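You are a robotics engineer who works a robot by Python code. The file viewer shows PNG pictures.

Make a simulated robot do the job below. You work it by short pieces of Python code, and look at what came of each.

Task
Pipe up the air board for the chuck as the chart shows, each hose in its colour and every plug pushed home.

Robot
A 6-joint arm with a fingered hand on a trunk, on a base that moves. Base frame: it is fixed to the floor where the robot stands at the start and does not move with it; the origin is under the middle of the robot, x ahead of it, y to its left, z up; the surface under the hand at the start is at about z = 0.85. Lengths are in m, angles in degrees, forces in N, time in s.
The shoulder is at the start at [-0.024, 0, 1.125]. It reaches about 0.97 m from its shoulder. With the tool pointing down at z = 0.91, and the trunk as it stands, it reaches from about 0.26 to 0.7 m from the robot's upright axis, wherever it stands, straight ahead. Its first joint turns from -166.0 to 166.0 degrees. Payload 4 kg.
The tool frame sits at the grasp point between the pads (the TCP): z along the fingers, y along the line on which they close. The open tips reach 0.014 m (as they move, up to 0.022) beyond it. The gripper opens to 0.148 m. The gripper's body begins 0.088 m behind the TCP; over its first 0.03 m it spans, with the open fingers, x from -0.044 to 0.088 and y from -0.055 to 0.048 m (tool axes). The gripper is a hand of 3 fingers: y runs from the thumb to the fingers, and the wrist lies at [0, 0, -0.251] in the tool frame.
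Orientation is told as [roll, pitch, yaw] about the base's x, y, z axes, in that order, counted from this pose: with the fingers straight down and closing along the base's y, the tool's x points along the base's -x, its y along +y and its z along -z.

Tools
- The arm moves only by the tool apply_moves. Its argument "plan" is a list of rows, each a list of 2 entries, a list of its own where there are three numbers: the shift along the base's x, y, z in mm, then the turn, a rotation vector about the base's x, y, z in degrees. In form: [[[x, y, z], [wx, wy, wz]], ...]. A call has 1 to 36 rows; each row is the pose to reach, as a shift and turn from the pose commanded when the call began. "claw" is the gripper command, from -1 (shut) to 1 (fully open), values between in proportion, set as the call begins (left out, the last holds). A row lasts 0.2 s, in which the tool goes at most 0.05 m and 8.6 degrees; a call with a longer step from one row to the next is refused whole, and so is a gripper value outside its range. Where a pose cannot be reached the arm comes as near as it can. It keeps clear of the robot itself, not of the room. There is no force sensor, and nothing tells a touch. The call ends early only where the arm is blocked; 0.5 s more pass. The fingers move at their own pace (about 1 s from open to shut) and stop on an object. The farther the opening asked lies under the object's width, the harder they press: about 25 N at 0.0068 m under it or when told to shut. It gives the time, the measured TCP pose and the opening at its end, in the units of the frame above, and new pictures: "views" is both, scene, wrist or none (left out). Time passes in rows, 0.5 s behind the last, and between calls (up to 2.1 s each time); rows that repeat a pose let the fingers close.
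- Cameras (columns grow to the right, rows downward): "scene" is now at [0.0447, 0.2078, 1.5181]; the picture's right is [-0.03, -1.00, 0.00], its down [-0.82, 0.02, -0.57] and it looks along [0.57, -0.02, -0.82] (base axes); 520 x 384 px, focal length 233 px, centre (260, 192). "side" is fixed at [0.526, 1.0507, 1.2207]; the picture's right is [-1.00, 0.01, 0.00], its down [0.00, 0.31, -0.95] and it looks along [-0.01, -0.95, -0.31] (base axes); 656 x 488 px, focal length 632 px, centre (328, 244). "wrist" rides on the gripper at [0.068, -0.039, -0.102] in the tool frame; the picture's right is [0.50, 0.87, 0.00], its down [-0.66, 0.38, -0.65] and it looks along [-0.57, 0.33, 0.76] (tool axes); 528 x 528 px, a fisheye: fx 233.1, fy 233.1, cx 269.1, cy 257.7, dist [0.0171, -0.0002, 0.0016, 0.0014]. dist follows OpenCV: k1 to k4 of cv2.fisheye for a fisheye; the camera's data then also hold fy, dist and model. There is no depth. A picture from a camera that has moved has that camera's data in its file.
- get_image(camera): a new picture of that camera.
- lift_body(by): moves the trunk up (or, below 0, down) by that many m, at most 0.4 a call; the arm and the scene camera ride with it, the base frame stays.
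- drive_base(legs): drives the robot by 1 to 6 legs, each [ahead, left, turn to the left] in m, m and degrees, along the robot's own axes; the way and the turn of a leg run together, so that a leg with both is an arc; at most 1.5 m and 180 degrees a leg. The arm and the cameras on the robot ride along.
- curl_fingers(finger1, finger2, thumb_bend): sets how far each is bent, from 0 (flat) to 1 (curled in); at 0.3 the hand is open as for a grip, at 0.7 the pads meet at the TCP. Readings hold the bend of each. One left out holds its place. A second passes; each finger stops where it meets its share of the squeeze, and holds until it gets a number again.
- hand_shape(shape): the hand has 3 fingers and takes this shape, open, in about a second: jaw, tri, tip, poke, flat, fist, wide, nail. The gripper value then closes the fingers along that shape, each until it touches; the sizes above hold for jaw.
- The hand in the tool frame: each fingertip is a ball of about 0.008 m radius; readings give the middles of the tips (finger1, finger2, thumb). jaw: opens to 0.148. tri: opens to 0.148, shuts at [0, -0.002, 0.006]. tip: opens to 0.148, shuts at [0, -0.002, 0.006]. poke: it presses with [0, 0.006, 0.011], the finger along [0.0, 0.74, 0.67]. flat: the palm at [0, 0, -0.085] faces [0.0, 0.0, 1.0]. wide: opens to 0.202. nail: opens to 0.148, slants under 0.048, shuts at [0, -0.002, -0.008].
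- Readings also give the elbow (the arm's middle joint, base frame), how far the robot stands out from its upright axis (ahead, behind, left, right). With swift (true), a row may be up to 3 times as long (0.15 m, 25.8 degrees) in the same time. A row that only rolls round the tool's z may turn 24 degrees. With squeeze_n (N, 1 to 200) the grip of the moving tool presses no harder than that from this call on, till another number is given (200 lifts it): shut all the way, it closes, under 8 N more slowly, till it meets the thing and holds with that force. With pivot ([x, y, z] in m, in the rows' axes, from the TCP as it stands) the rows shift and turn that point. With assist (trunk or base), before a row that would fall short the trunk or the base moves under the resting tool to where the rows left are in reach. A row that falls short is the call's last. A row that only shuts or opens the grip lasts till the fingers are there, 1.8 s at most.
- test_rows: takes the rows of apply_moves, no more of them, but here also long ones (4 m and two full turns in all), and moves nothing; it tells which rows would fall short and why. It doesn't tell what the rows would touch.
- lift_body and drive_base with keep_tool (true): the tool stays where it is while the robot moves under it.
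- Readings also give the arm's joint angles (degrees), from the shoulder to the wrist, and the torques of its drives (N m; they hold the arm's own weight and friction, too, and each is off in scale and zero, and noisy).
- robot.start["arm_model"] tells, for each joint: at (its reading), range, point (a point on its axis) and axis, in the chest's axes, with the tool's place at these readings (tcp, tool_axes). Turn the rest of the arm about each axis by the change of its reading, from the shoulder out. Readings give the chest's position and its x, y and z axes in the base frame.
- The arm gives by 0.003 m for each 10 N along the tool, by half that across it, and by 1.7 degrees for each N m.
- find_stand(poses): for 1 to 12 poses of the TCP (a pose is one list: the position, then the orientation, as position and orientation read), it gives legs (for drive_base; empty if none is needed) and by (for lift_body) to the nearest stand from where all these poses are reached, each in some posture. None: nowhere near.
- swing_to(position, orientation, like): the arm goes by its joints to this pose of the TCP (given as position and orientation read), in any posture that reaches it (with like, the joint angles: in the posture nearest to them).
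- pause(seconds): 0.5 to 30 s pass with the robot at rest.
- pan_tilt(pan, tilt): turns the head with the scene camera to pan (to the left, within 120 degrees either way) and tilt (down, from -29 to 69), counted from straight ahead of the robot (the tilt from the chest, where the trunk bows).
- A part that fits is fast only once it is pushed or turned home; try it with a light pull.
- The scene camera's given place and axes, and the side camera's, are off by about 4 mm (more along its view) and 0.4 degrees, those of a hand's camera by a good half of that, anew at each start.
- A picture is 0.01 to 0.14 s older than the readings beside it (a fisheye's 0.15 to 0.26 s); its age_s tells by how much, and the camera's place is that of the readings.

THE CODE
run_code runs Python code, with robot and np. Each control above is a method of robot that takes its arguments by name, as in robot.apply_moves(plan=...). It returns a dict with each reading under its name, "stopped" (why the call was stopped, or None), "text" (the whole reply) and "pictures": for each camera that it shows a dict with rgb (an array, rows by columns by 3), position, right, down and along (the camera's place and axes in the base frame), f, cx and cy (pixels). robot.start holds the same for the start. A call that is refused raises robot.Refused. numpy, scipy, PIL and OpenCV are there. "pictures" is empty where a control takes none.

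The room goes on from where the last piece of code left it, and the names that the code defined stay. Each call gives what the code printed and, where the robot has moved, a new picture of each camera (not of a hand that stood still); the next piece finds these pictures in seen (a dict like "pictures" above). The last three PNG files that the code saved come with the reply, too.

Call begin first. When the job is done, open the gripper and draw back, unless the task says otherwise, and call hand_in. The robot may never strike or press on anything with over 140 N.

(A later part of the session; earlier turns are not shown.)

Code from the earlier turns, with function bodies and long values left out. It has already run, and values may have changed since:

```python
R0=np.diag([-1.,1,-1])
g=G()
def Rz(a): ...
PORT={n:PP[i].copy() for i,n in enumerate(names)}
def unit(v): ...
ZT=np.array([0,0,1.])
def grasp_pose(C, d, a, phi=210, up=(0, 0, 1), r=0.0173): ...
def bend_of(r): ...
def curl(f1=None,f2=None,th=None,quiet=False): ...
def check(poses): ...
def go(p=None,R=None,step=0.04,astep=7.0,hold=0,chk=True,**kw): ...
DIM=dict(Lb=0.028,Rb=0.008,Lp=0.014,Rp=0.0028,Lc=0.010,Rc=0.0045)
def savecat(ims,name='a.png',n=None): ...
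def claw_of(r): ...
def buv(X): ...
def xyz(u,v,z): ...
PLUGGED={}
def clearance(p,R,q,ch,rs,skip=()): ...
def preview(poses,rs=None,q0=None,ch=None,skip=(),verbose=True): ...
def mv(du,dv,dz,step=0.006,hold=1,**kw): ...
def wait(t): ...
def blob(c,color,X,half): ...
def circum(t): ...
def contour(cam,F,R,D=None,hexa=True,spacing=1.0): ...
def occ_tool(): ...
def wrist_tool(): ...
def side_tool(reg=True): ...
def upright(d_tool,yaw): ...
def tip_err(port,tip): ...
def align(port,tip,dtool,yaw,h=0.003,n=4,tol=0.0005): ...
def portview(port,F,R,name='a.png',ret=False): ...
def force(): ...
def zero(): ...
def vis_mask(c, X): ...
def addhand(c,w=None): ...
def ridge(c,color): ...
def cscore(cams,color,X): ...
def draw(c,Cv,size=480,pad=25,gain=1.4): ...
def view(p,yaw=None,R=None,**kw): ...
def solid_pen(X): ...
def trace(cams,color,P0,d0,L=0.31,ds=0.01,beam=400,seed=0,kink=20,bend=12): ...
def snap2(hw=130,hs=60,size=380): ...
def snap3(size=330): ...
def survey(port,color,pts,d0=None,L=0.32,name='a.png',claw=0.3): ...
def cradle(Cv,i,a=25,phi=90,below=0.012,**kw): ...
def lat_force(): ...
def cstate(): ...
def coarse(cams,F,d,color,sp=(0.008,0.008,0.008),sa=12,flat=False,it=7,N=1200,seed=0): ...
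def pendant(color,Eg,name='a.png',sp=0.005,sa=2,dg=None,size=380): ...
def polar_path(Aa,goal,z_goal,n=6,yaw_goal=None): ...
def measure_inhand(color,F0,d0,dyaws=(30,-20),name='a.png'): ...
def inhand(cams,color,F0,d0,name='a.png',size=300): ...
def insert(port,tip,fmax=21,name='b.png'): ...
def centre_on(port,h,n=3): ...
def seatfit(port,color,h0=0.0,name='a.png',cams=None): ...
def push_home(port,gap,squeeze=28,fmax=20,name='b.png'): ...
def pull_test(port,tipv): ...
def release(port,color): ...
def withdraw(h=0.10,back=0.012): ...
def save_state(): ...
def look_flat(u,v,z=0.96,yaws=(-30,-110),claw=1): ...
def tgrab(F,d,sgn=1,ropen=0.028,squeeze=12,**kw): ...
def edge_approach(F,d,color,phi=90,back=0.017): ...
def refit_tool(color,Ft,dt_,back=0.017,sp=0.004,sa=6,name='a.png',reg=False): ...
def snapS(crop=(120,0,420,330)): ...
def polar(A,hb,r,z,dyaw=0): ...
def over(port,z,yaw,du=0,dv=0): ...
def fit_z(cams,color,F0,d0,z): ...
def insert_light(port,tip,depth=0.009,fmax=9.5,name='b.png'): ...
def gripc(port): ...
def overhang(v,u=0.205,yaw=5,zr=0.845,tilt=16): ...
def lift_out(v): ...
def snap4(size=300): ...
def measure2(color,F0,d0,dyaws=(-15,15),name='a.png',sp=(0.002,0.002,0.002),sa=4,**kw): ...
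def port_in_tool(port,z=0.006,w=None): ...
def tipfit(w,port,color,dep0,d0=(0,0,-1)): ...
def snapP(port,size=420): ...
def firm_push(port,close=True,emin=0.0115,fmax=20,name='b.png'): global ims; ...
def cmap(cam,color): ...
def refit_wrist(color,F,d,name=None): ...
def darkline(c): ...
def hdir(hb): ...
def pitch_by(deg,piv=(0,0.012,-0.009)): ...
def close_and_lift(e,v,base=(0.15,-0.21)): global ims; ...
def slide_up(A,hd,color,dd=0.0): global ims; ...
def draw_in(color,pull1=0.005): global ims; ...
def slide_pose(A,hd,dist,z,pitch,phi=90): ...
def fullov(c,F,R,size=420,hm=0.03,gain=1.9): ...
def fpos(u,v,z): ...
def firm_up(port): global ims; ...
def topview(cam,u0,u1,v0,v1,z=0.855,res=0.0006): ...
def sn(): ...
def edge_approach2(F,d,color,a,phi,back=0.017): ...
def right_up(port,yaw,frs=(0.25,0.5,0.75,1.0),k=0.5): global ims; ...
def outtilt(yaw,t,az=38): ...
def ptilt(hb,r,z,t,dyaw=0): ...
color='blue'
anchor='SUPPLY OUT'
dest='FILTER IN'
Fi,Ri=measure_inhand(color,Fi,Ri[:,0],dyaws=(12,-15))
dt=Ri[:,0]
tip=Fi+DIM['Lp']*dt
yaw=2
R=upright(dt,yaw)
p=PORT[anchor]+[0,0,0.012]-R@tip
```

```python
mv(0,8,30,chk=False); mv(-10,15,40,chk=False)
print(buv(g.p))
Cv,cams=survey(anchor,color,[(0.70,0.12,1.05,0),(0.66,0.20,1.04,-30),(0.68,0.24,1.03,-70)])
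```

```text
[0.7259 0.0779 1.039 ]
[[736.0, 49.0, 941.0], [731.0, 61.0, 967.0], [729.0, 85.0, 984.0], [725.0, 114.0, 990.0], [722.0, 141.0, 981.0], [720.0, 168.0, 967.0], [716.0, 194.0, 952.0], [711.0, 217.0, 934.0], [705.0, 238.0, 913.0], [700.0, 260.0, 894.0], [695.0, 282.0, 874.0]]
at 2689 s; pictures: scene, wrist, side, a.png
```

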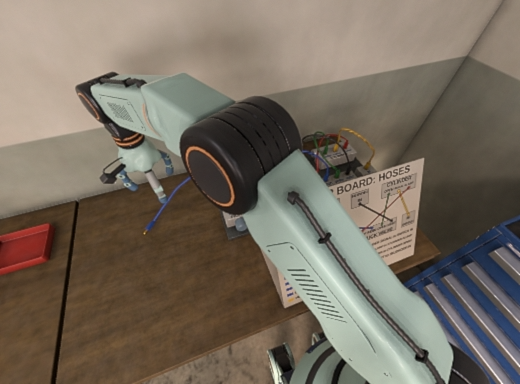

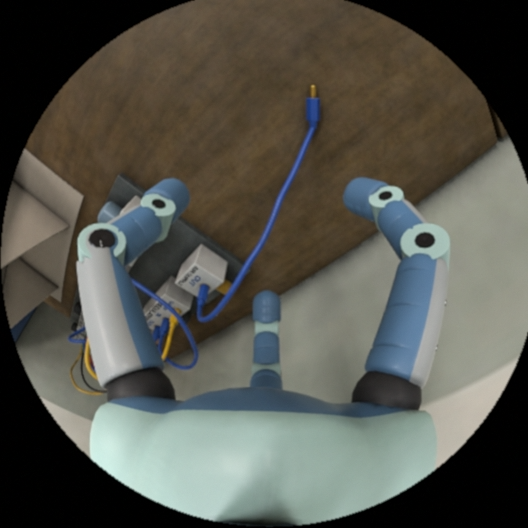

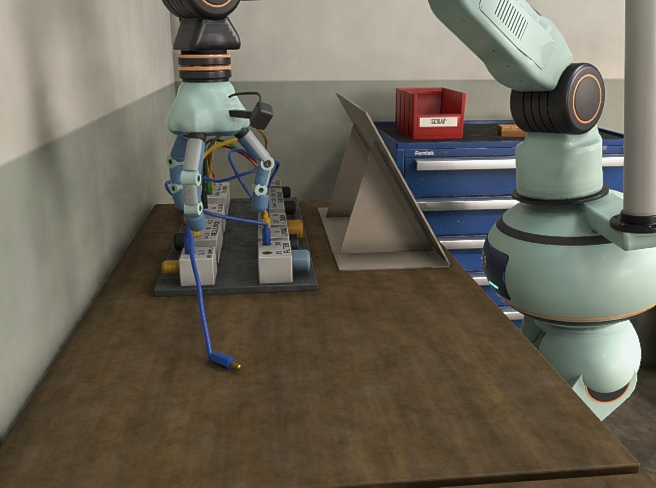

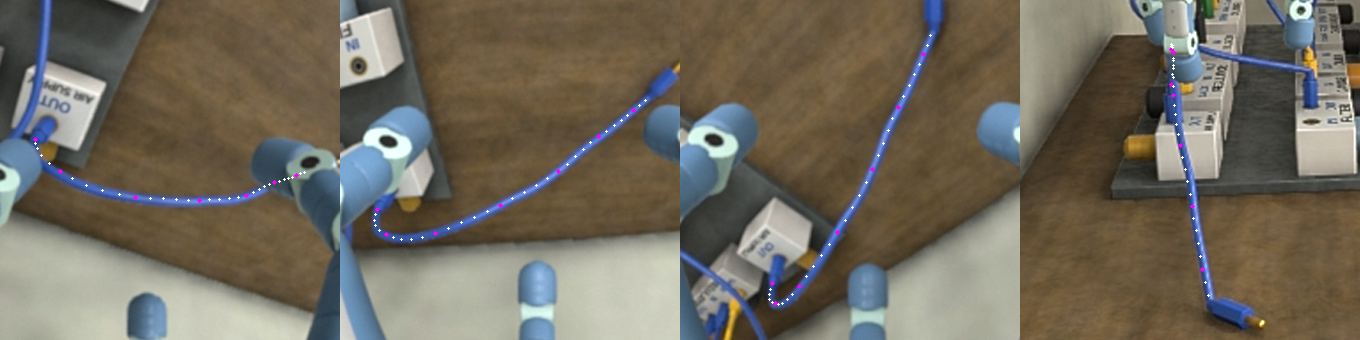

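```python
A=PORT[anchor]+[0,0,.034]
print(len(Cv), (buv(Cv)[12:]*1000).round(0).tolist())
```

```text
33 [[722.0, 141.0, 981.0], [722.0, 150.0, 976.0], [721.0, 159.0, 972.0], [720.0, 168.0, 967.0], [719.0, 177.0, 962.0], [718.0, 185.0, 957.0], [716.0, 194.0, 952.0], [714.0, 202.0, 947.0], [713.0, 210.0, 941.0], [711.0, 217.0, 934.0], [708.0, 224.0, 928.0], [707.0, 231.0, 920.0], [705.0, 238.0, 913.0], [703.0, 245.0, 907.0], [702.0, 253.0, 900.0], [700.0, 260.0, 894.0], [698.0, 268.0, 888.0], [697.0, 275.0, 881.0], [695.0, 282.0, 874.0], [693.0, 289.0, 868.0], [690.0, 297.0, 861.0]]
at 2689 s; pictures: none, as the robot has not moved
```

```python
i=16; Cc=Cv[i]; dc=unit(Cv[i+2]-Cv[i-2]); upv=unit(ZT-dc*dc[2])
pg,Rg=grasp_pose(Cc-0.012*upv,dc,26,90,r=0.0)
print(buv(Cc),buv(dc), 'heading',np.degrees(np.arctan2(*buv(dc)[[1,0]])))
def seqposes(h1,h2):
    return [(pg+[0,0,0.07],Rg),(pg,Rg),slide_pose(A,hdir(h1),.17,.963,50),slide_pose(A,hdir(h1),.22,.974,47)]+[slide_pose(A,hdir(h2),d_,z_,p_) for d_,z_,p_ in [(.255,.985,48),(.266,1.01,60),(.257,1.05,78),(.245,1.09,89.9)]]
for h2 in (100,108,116):
    ps=seqposes(99,h2)
    print(h2,check(ps)[1][:300]); preview(ps,rs=[0.02]*3)
    print('   r at end',np.linalg.norm(ps[-1][0][:2]-np.array(g.last['robot x, y, heading'][:2])))
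```

```text
[0.7191 0.1765 0.9618] [-0.1193  0.8612 -0.4941] heading 97.88918633887118
100 every row is in reach
fingertips at the last pose, as now bent (base frame): [[0.719, 0.333, 1.09], [0.625, 0.309, 1.09], [0.651, 0.402, 1.09]]
preview: margin (5.7, 3) ikerr 0.0001 q end [-39.  58.  18.  -5.  99. 113.] [(61.5, 'wall', 'cam', 0), (69.0, 'supply', 'f2', 1), (72.3, 'plug SUPPLY OUT', 'f2', 1)]
   r at end 0.6693310619475915
108 every row is in reach
fingertips at the last pose, as now bent (base frame): [[0.688, 0.33, 1.09], [0.599, 0.292, 1.09], [0.612, 0.389, 1.09]]
preview: margin (30.3, 5) ikerr 0.0001 q end [-40.  43.  46.  -5.  85. 107.] [(61.5, 'wall', 'cam', 0), (69.0, 'supply', 'f2', 1), (72.3, 'plug SUPPLY OUT', 'f2', 1)]
   r at end 0.6371616203214594
116 every row is in reach
fingertips at the last pose, as now bent (base frame): [[0.658, 0.322, 1.09], [0.575, 0.273, 1.09], [0.574, 0.37, 1.09]]
preview: margin (36.8, 5) ikerr 0.0001 q end [-41.  36.  60.  -5.  78. 100.] [(61.5, 'wall', 'cam', 0), (69.0, 'supply', 'f2', 1), (72.3, 'plug SUPPLY OUT', 'f2', 1)]
   r at end 0.6038053738876504
at 2689 s; pictures: scene, wrist, side
```

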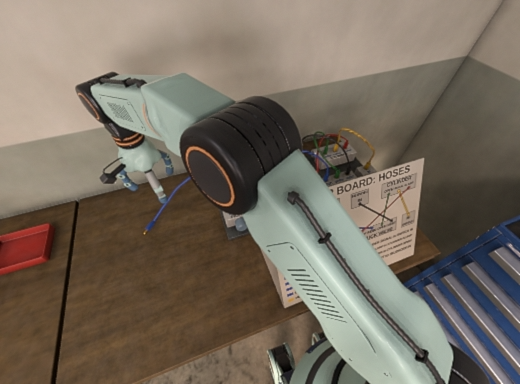

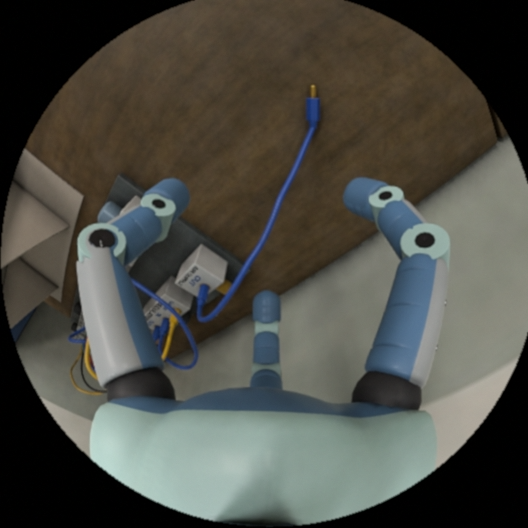

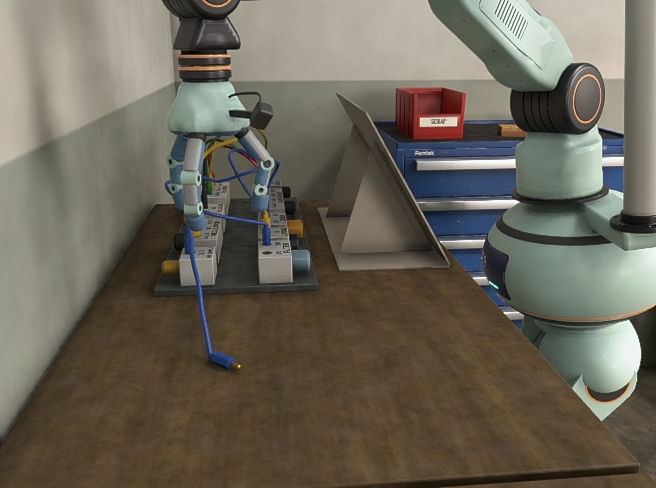

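```python
go(xyz(0.68,0.19,1.07),Rz(-110)@R0,astep=6,quiet=True)
cradle(Cv,16,a=26)
cstate(); ims=[]; snap4(); savecat(ims,'b.png')
```

```text
cradle at [0.7191 0.1765 0.9618] [-0.1193  0.8612 -0.4941]
tips [[7.7, 3.3, 6.2], [-7.3, 4.6, 6.0], [0.2, -27.1, 6.1]] centre [ -1.1 -10.7] R 16.5 angles [ 58. 112. -86.]
at 2699 s; pictures: scene, wrist, side, b.png
```

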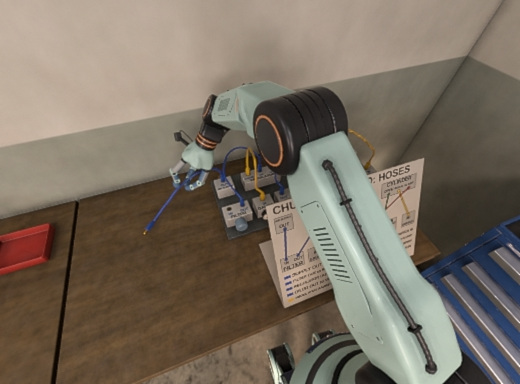

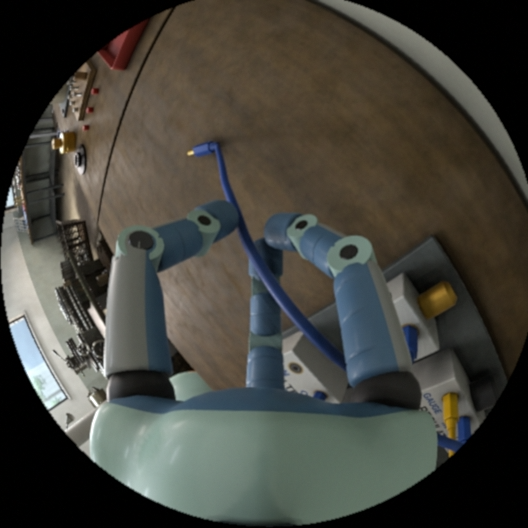

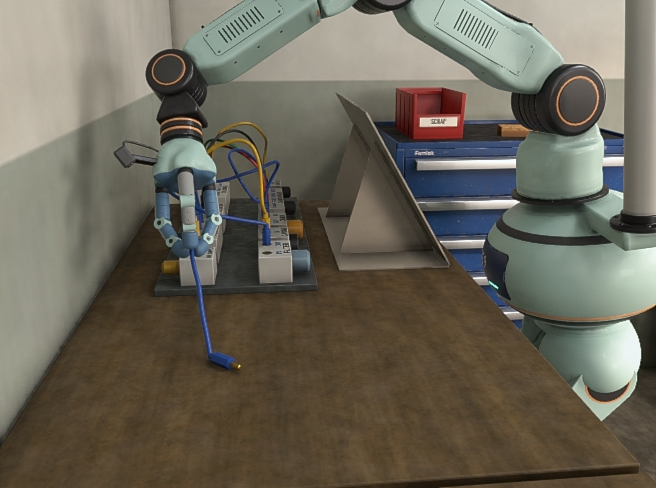

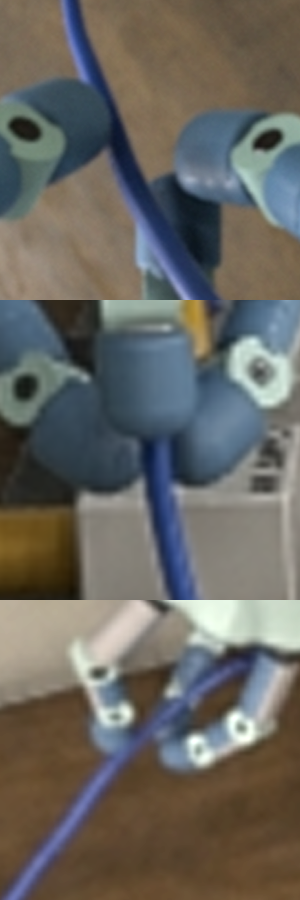

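```python
ims=[]
go(*slide_pose(A,hdir(98),.17,.963,50),step=.006,astep=3,quiet=True); print('lat %.1f'%lat_force()); snap4()
go(*slide_pose(A,hdir(100),.22,.974,47),step=.006,astep=3,quiet=True); print('lat %.1f'%lat_force()); snap4()
savecat(ims,'b.png'); cstate()
```

```text
lat -1.0
lat -0.9
tips [[5.7, 3.8, 5.8], [-6.3, 3.8, 5.2], [0.2, -27.1, 6.1]] centre [ -0.3 -11.1] R 16.0 angles [ 68. 112. -88.]
at 2704 s; pictures: scene, wrist, side, b.png
```

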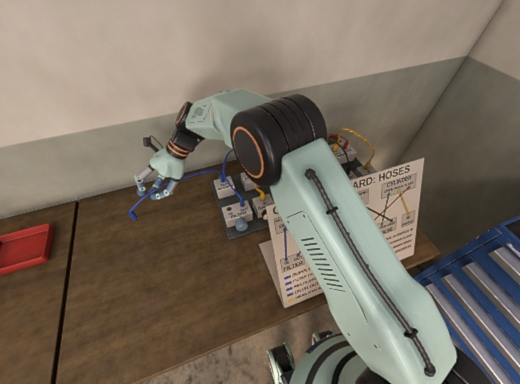

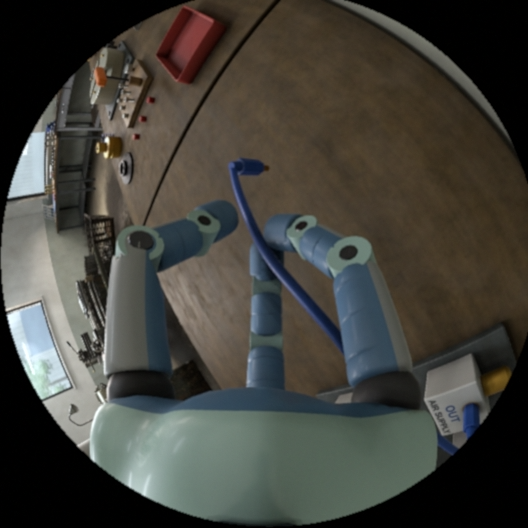

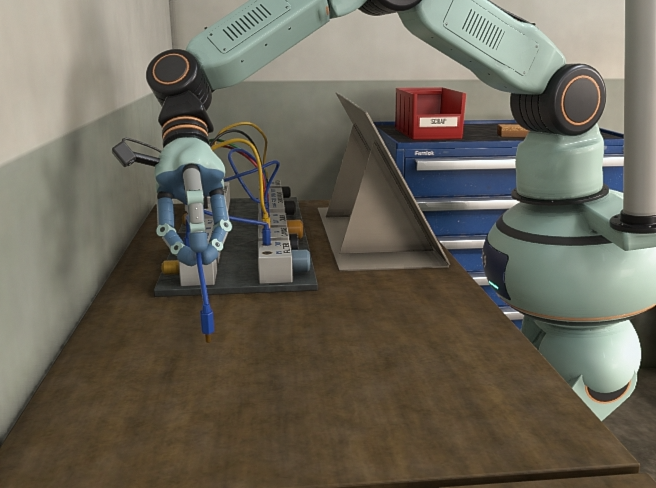

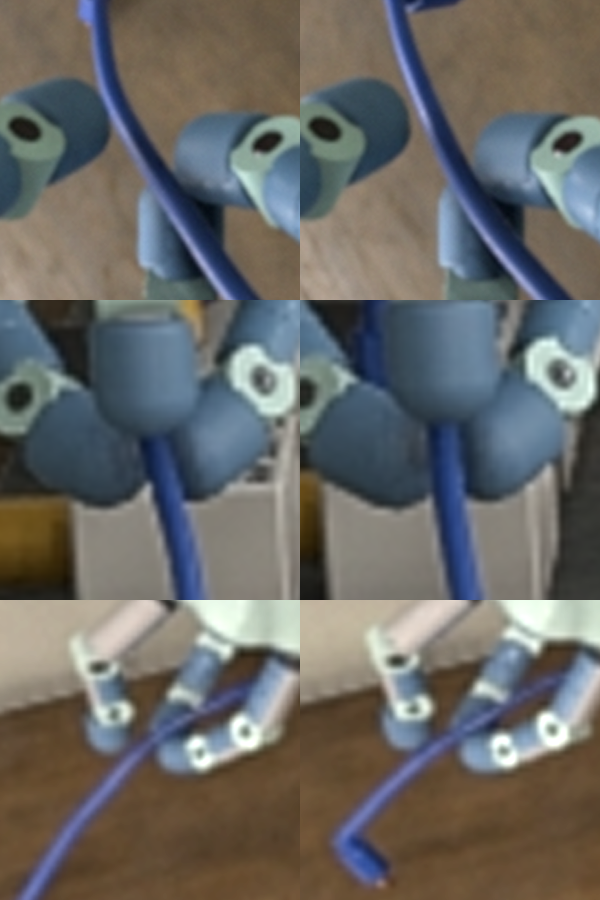

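```python
go(*slide_pose(A,hdir(110),.225,.975,47),step=.006,astep=2,quiet=True); print('lat %.1f'%lat_force())
E,Fq,Rq=slide_up(A,hdir(110),color)
```

```text
lat -0.5
lat -0.6
lat -2.9
lat -2.4
lat -4.6
tips [[7.8, 5.2, 6.0], [-7.2, 5.9, 6.0], [0.3, -37.3, 5.4]] centre [ -0.7 -15.2] R 22.1 angles [ 67. 107. -87.]
hose end [ -0.1 -30.5  -6.8] F [ -0.  -30.4  27.5] tilt [0.2 0.1] score 0.53
at 2719 s; pictures: scene, wrist, side, b.png, a.png
```

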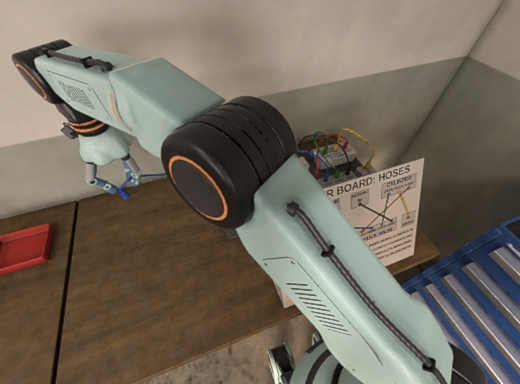

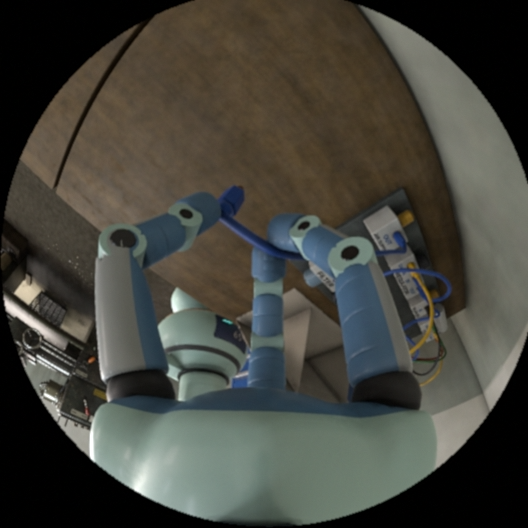

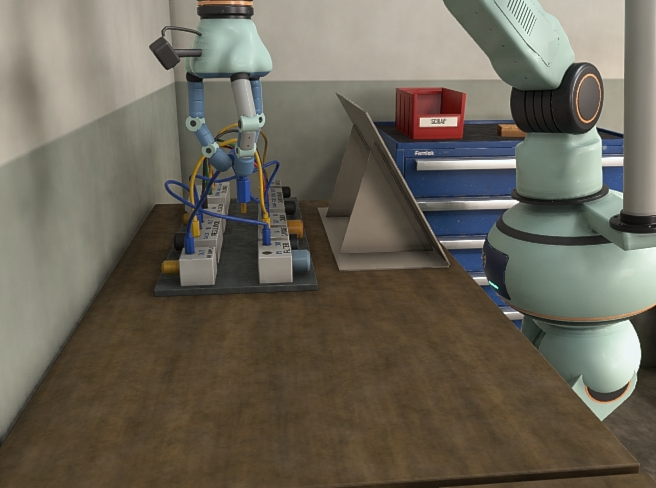

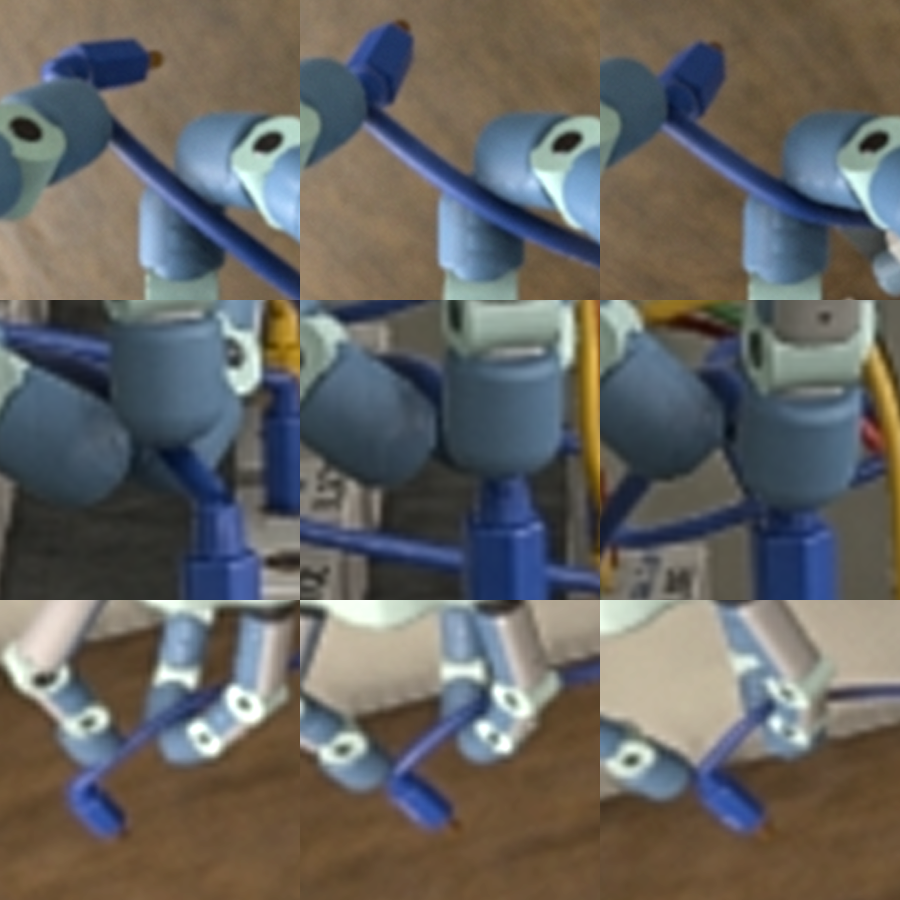

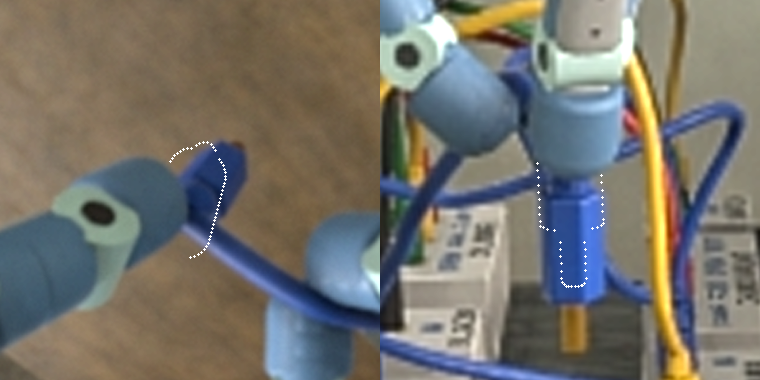

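```python
E,Fq,Rq=pendant(color,[0.0,-.028,.008],sp=0.005,sa=1)
print('dist',np.linalg.norm(g.p-A), 'lat',lat_force())
```

```text
hose end [ -1.2 -28.   10.9] F [ -1.3 -26.1  45.2] tilt [-0.1  3.2] score 1.26
dist 0.2900243293278963 lat -4.529520925278139
at 2719 s; pictures: a.png
```

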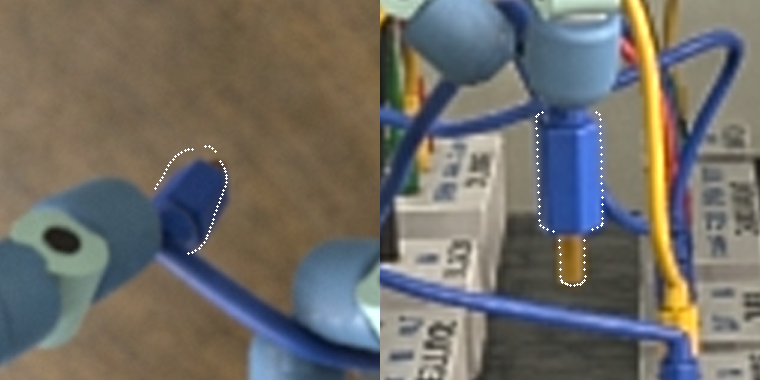

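```python
curl(None,None,bend_of(.044),quiet=True)
up_dir=unit(g.p-A); ims=[]
for k in range(3):
    go(g.p+0.004*up_dir,step=0.002,hold=1,quiet=True,chk=False); f=lat_force(); print('lat %.1f'%f); snap4()
    if abs(f)>8.5: break
wait(1.5); savecat(ims,'b.png'); cstate()
E,Fq,Rq=pendant(color,[0.0,-.022,-.002],sp=0.006,sa=1)
```

```text
lat -2.2
lat -1.8
lat -2.3
tips [[7.2, 4.2, 5.9], [-7.6, 4.8, 5.0], [0.0, -45.2, 6.1]] centre [ -1.2 -19.8] R 25.4 angles [ 71. 105. -87.]
hose end [ -0.5 -16.6 -11.9] F [  0.2 -17.   22.4] tilt [ 1.3 -0.7] score 1.25
at 2725 s; pictures: scene, wrist, side, b.png, a.png
```

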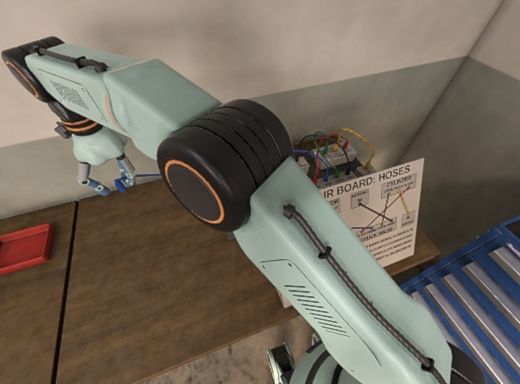

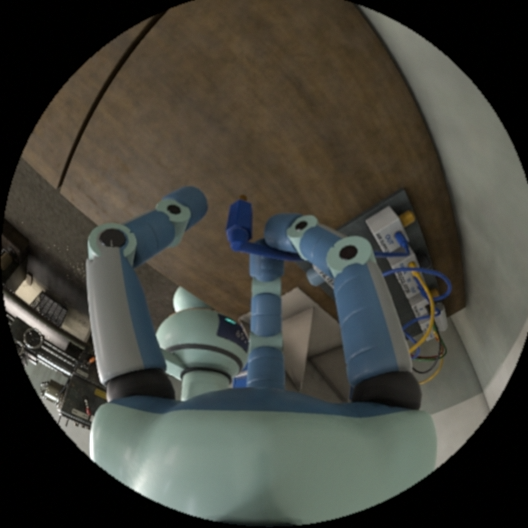

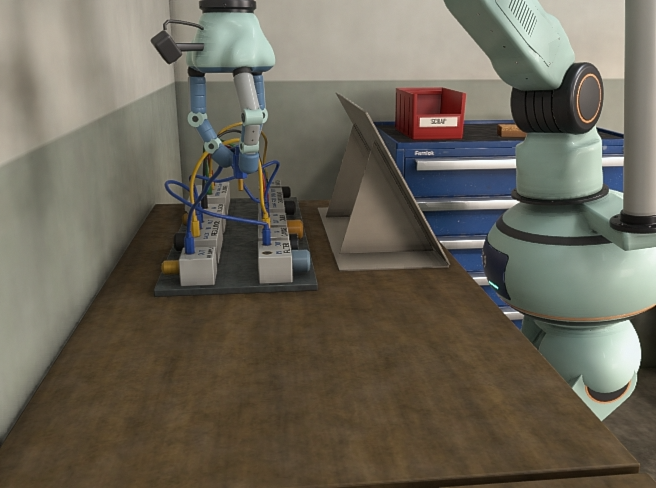

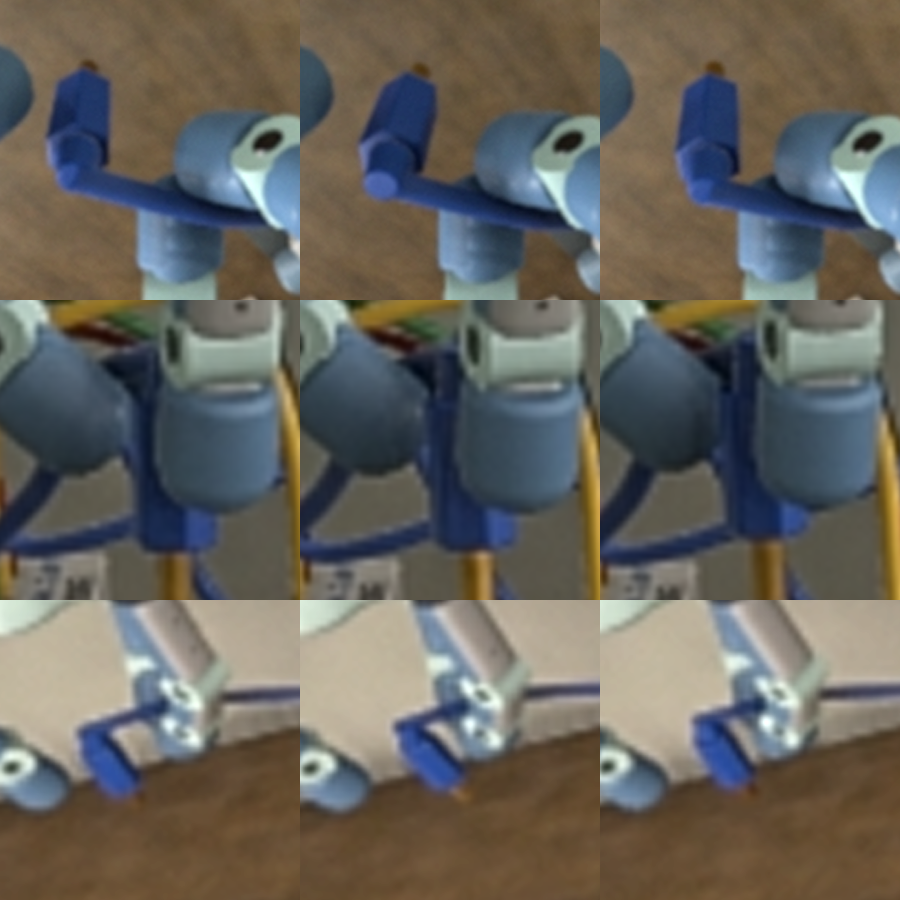

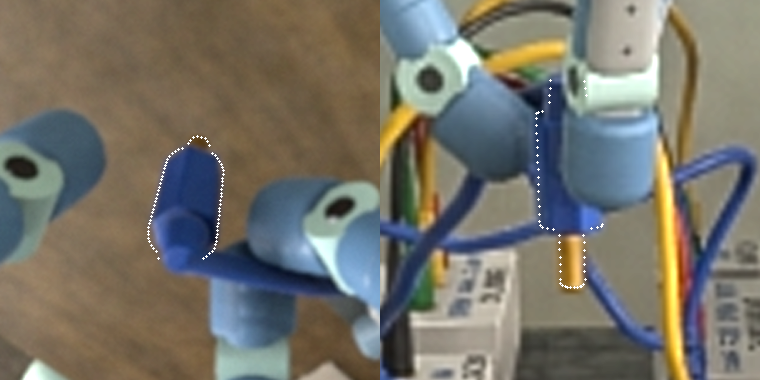

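```python
up_dir=unit(g.p-A)
E,Fq,Rq=draw_in(color,0.004)
```

```text
lat -1.6
tips [[8.8, 5.1, 5.9], [-9.3, 4.8, 5.9], [-0.1, -30.6, 6.4]] centre [  0.  -11.7] R 18.9 angles [ 62. 120. -90.]
lat -2.0
tips [[8.8, 5.1, 5.9], [-9.3, 4.8, 5.9], [0.0, -30.2, 5.9]] centre [  0.  -11.5] R 18.7 angles [ 62. 120. -90.]
hose end [-1.6 -3.3 -6. ] F [ -0.5 -12.   27.2] tilt [  1.9 -14.6] score 1.25
at 2733 s; pictures: scene, wrist, side, b.png, a.png
```

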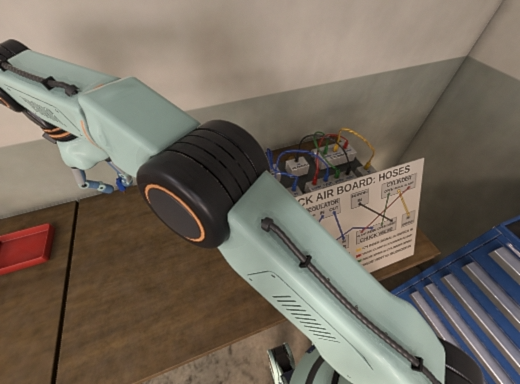

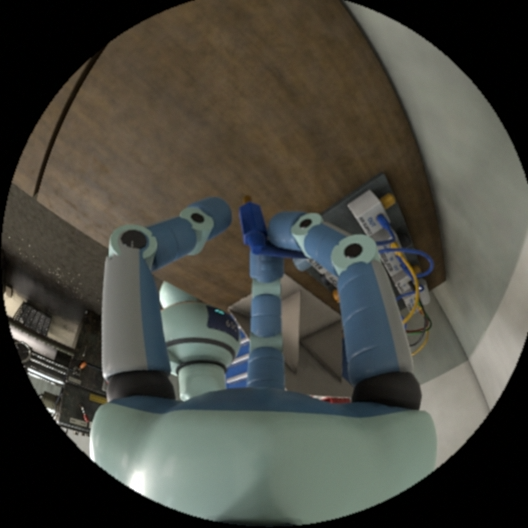

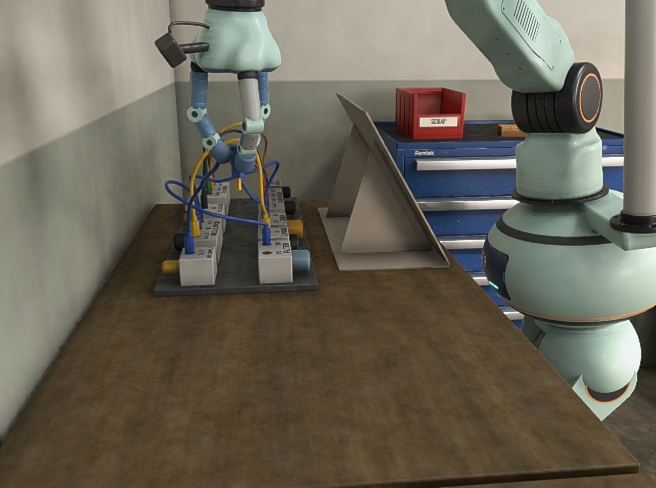

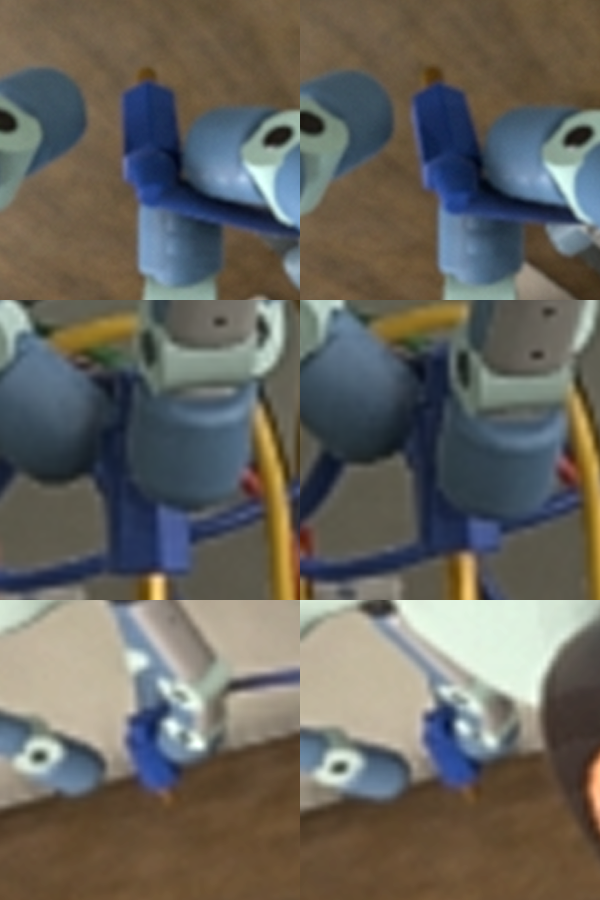

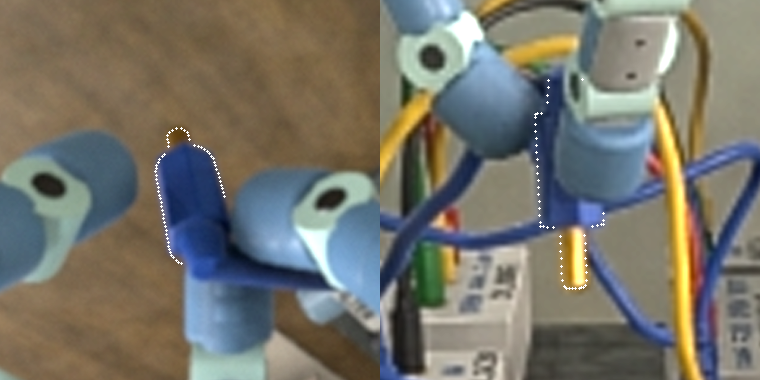

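```python
ims=[]
curl(None,None,bend_of(.020),quiet=True); wait(0.5); cstate(); snap4()
curl(None,None,bend_of(.013),quiet=True); wait(0.5); cstate(); snap4()
savecat(ims,'b.png')
E,Fq,Rq=pendant(color,E+np.array([0,0,0]),sp=0.003,sa=5,dg=unit([0,-0.08,1]))
```

```text
tips [[7.8, 4.6, 5.9], [-9.3, 4.8, 5.9], [-0.1, -19.6, 5.5]] centre [-0.9 -6. ] R 13.7 angles [ 51. 128. -87.]
tips [[8.5, 5.4, 6.6], [-10.4, 4.9, 5.4], [0.1, -20.2, 8.4]] centre [-0.7 -5.8] R 14.4 angles [ 51. 132. -87.]
hose end [-1.1 -3.6 -5.4] F [-1.9 -6.8 28.8] tilt [-1.3 -5.4] score 1.21
at 2737 s; pictures: scene, wrist, side, b.png, a.png
```

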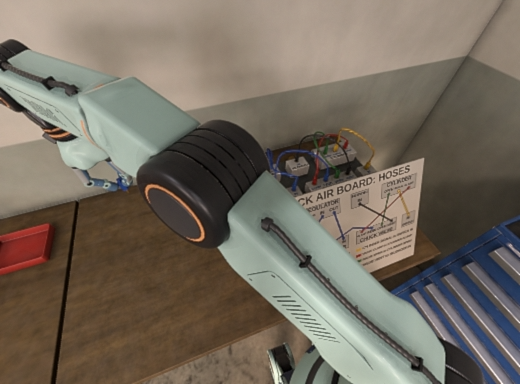

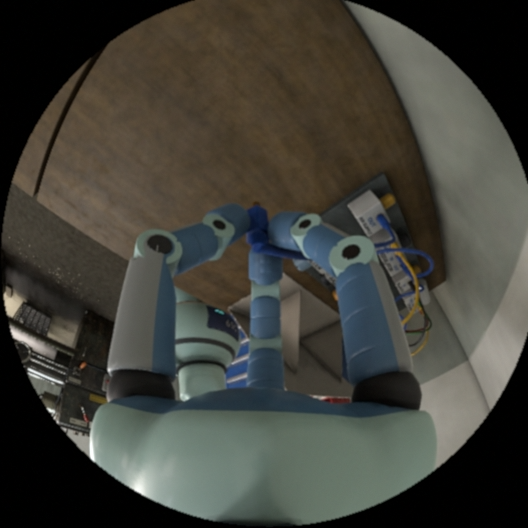

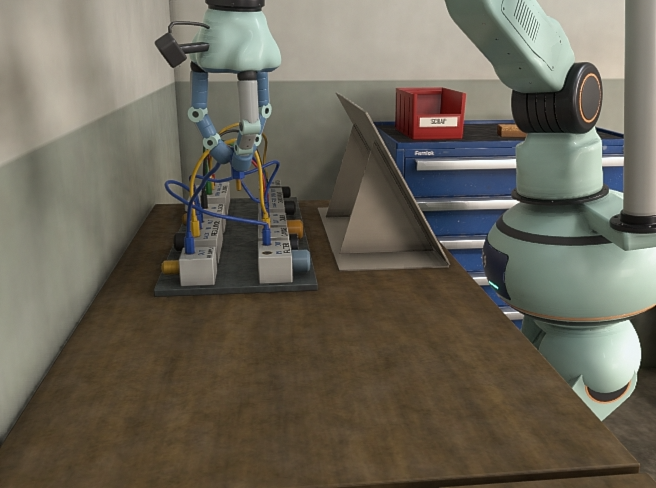

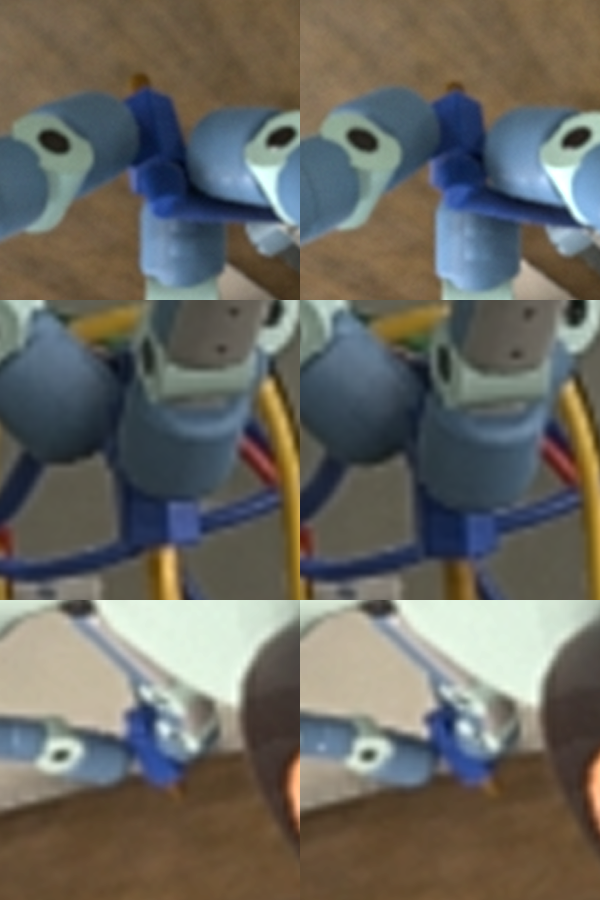

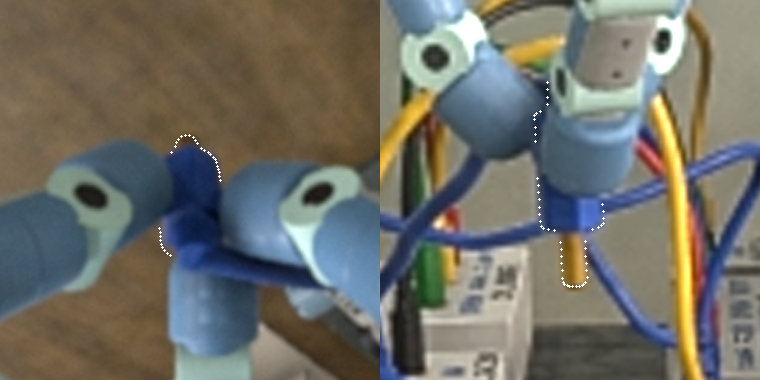

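```python
ims=[]
go(*polar(A,112,.228,1.09),step=.008,astep=2.5,quiet=True); cstate(); snap3()
go(*polar(A,132,.21,1.085,5),step=.008,astep=2.5,quiet=True); cstate(); snap3()
go(*polar(A,152,.19,1.07,14),step=.008,astep=2.5,hold=2,quiet=True); cstate(); snap3()
savecat(ims,'b.png'); print(buv(g.p))
Fq,Rq=measure2(color,Fq,Rq[:,0],(-25,25))
```

```text
tips [[8.5, 5.4, 6.6], [-9.7, 4.9, 4.8], [0.1, -20.2, 8.4]] centre [-0.3 -5.9] R 14.3 angles [ 52. 131. -88.]
tips [[8.5, 5.4, 6.6], [-9.7, 4.9, 4.8], [0.1, -20.2, 8.4]] centre [-0.3 -5.9] R 14.3 angles [ 52. 131. -88.]
tips [[8.5, 5.4, 6.6], [-9.7, 4.9, 4.8], [0.1, -20.2, 8.4]] centre [-0.3 -5.9] R 14.3 angles [ 52. 131. -88.]
[0.5682 0.1386 1.07  ]
fit F [-0.0025 -0.0059  0.0285] d [-0.1292 -0.0359  0.991 ] n [29, 47, 51, 47, 48, 29] med px 0.26 
in hand F [-2.5 -5.9 28.5] tip [-4.4 -6.4 43. ] tilt xy [-7.4 -2.1]
at 2753 s; pictures: scene, wrist, side, b.png, a.png
```

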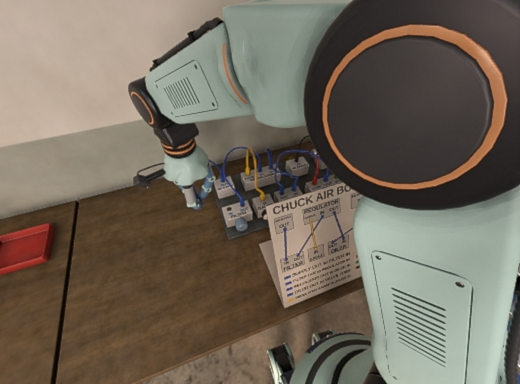

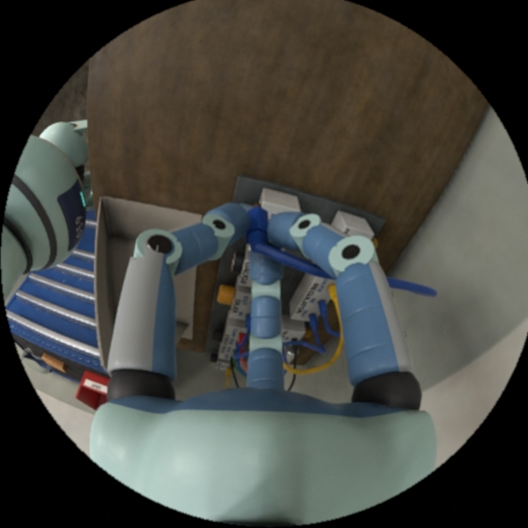

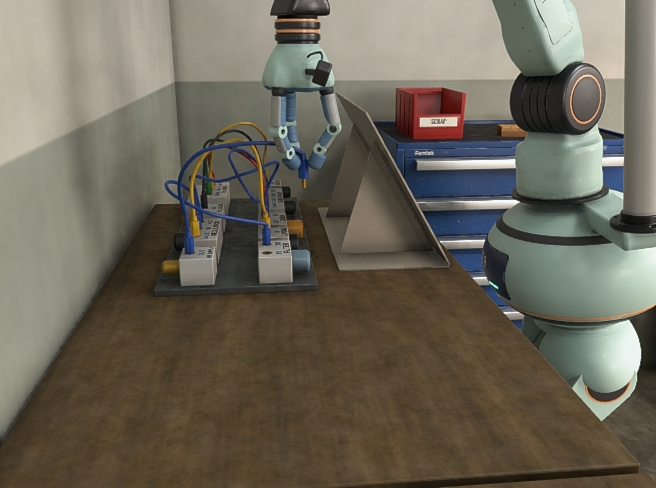

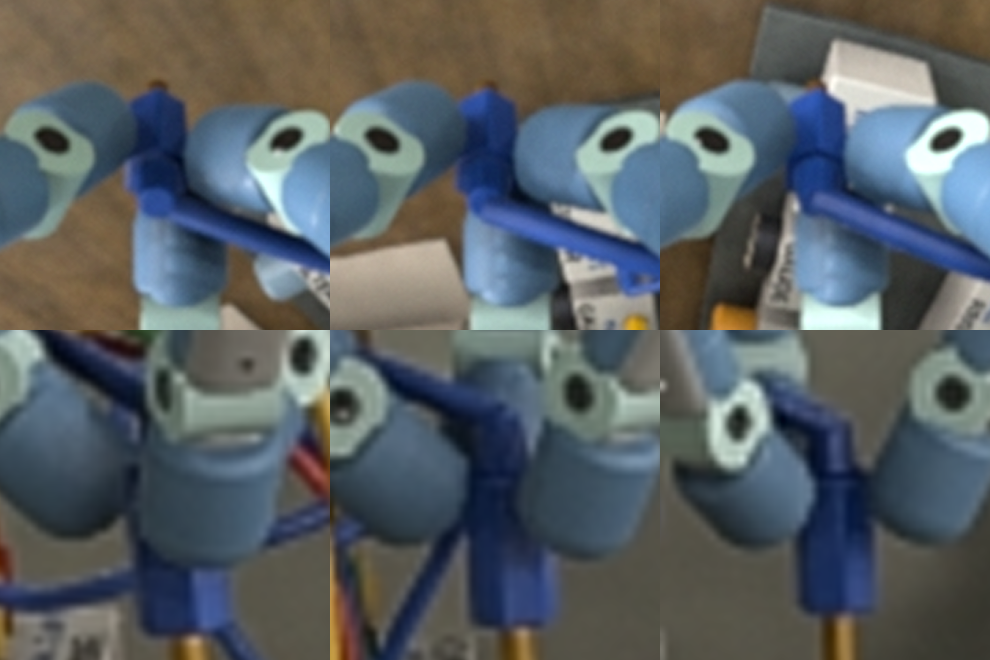

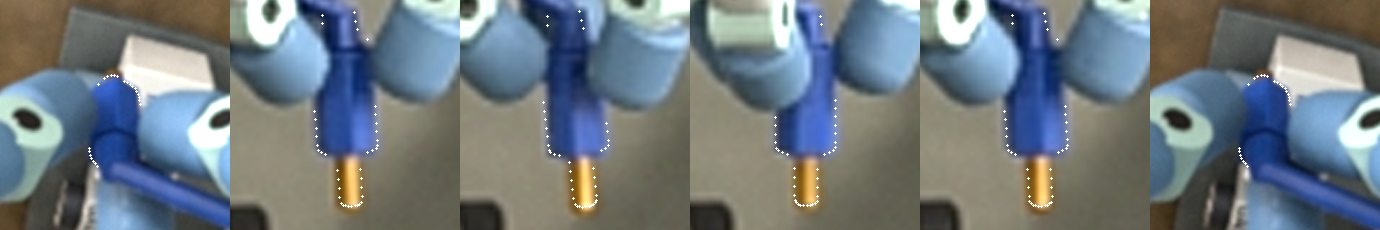

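```python
dt=Rq[:,0]; tip=Fq+DIM['Lp']*dt
for yw in (-90,-80,-70,-60,-50):
    R=upright(dt,yw); p=PORT[dest]+[0,0,-0.0145]-R@tip
    print(yw, clearance(p,R,None,None,[0.021]*3)[:3])
yaw=-62; ims=[]
go(*over(dest,1.035,-80,du=-0.025,dv=0.035),step=.008,astep=2.5,quiet=True); cstate(); snap3()
go(*over(dest,0.985,yaw,du=0.0,dv=0.004),step=.006,astep=2.5,hold=2,quiet=True); cstate(); snap3()
savecat(ims,'b.png')
Fq,Rq=measure2(color,Fq,Rq[:,0],(-20,12))
```

```text
-90 [(2.7, 'plug FILTER OUT', 'f2'), (12.2, 'filter', 'f2'), (27.3, 'knobs', 'th')]
-80 [(9.1, 'plug FILTER OUT', 'f2'), (12.6, 'filter', 'f2'), (26.9, 'knobs', 'th')]
-70 [(13.3, 'filter', 'f2'), (15.4, 'plug FILTER OUT', 'f2'), (27.0, 'knobs', 'th')]
-60 [(13.4, 'filter', 'th'), (19.3, 'plug FILTER OUT', 'th'), (27.5, 'knobs', 'th')]
-50 [(13.4, 'filter', 'th'), (14.3, 'plug FILTER OUT', 'th'), (28.4, 'knobs', 'th')]
tips [[8.5, 5.4, 6.6], [-9.7, 4.9, 4.8], [0.1, -20.2, 8.4]] centre [-0.3 -5.9] R 14.3 angles [ 52. 131. -88.]
tips [[8.5, 5.4, 6.6], [-9.7, 4.9, 4.8], [0.1, -20.2, 8.4]] centre [-0.3 -5.9] R 14.3 angles [ 52. 131. -88.]
fit F [-0.0019 -0.0062  0.0285] d [-0.1362 -0.0834  0.9872] n [30, 47, 40, 34, 49, 30] med px 0.26 
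in hand F [-1.9 -6.2 28.5] tip [-3.9 -7.4 42.9] tilt xy [-7.8 -4.8]
at 2765 s; pictures: scene, wrist, side, b.png, a.png
```

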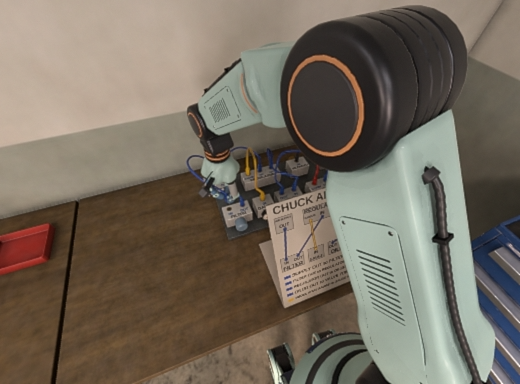

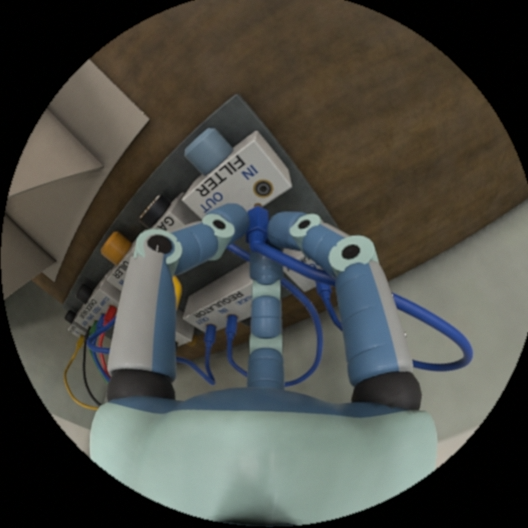

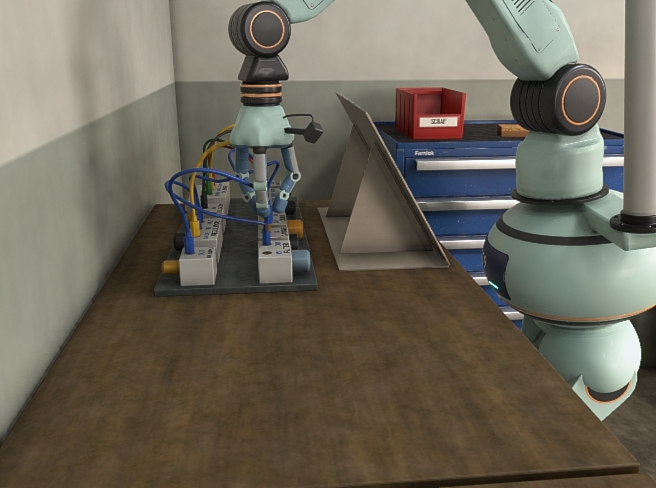

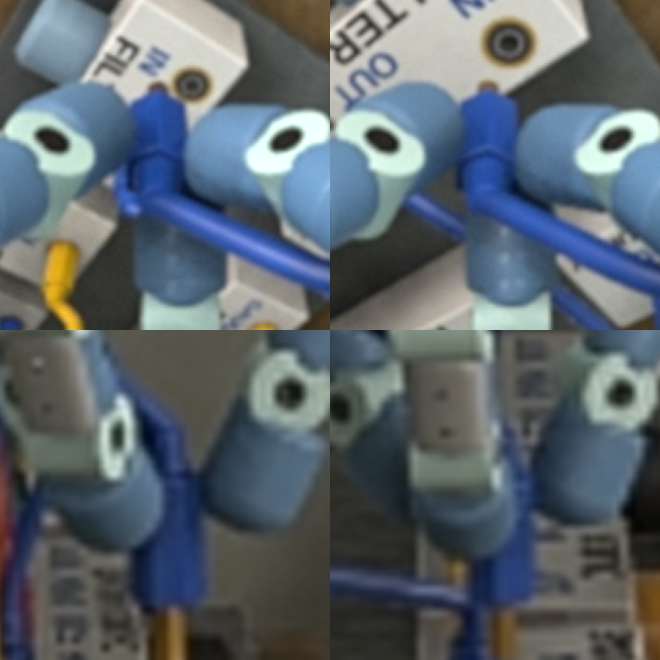

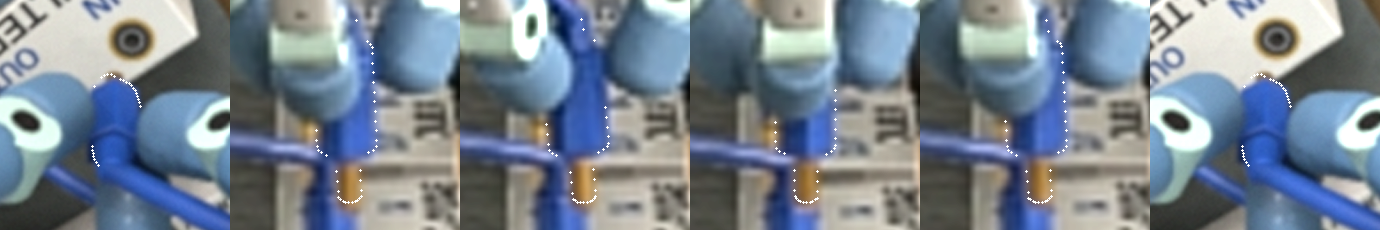

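```python
dt=Rq[:,0]; tip=Fq+DIM['Lp']*dt
align(dest,tip,dt,yaw,h=.004)
portview(dest,Fq,Rq); cstate()
```

```text
tip err uvz [-0.7  2.4  6. ]
tip err uvz [ 0.1 -0.4  4.6]
tips [[8.5, 5.4, 6.6], [-9.7, 4.9, 4.8], [0.1, -20.2, 8.4]] centre [-0.3 -5.9] R 14.3 angles [ 52. 131. -88.]
at 2768 s; pictures: scene, wrist, side, a.png
```

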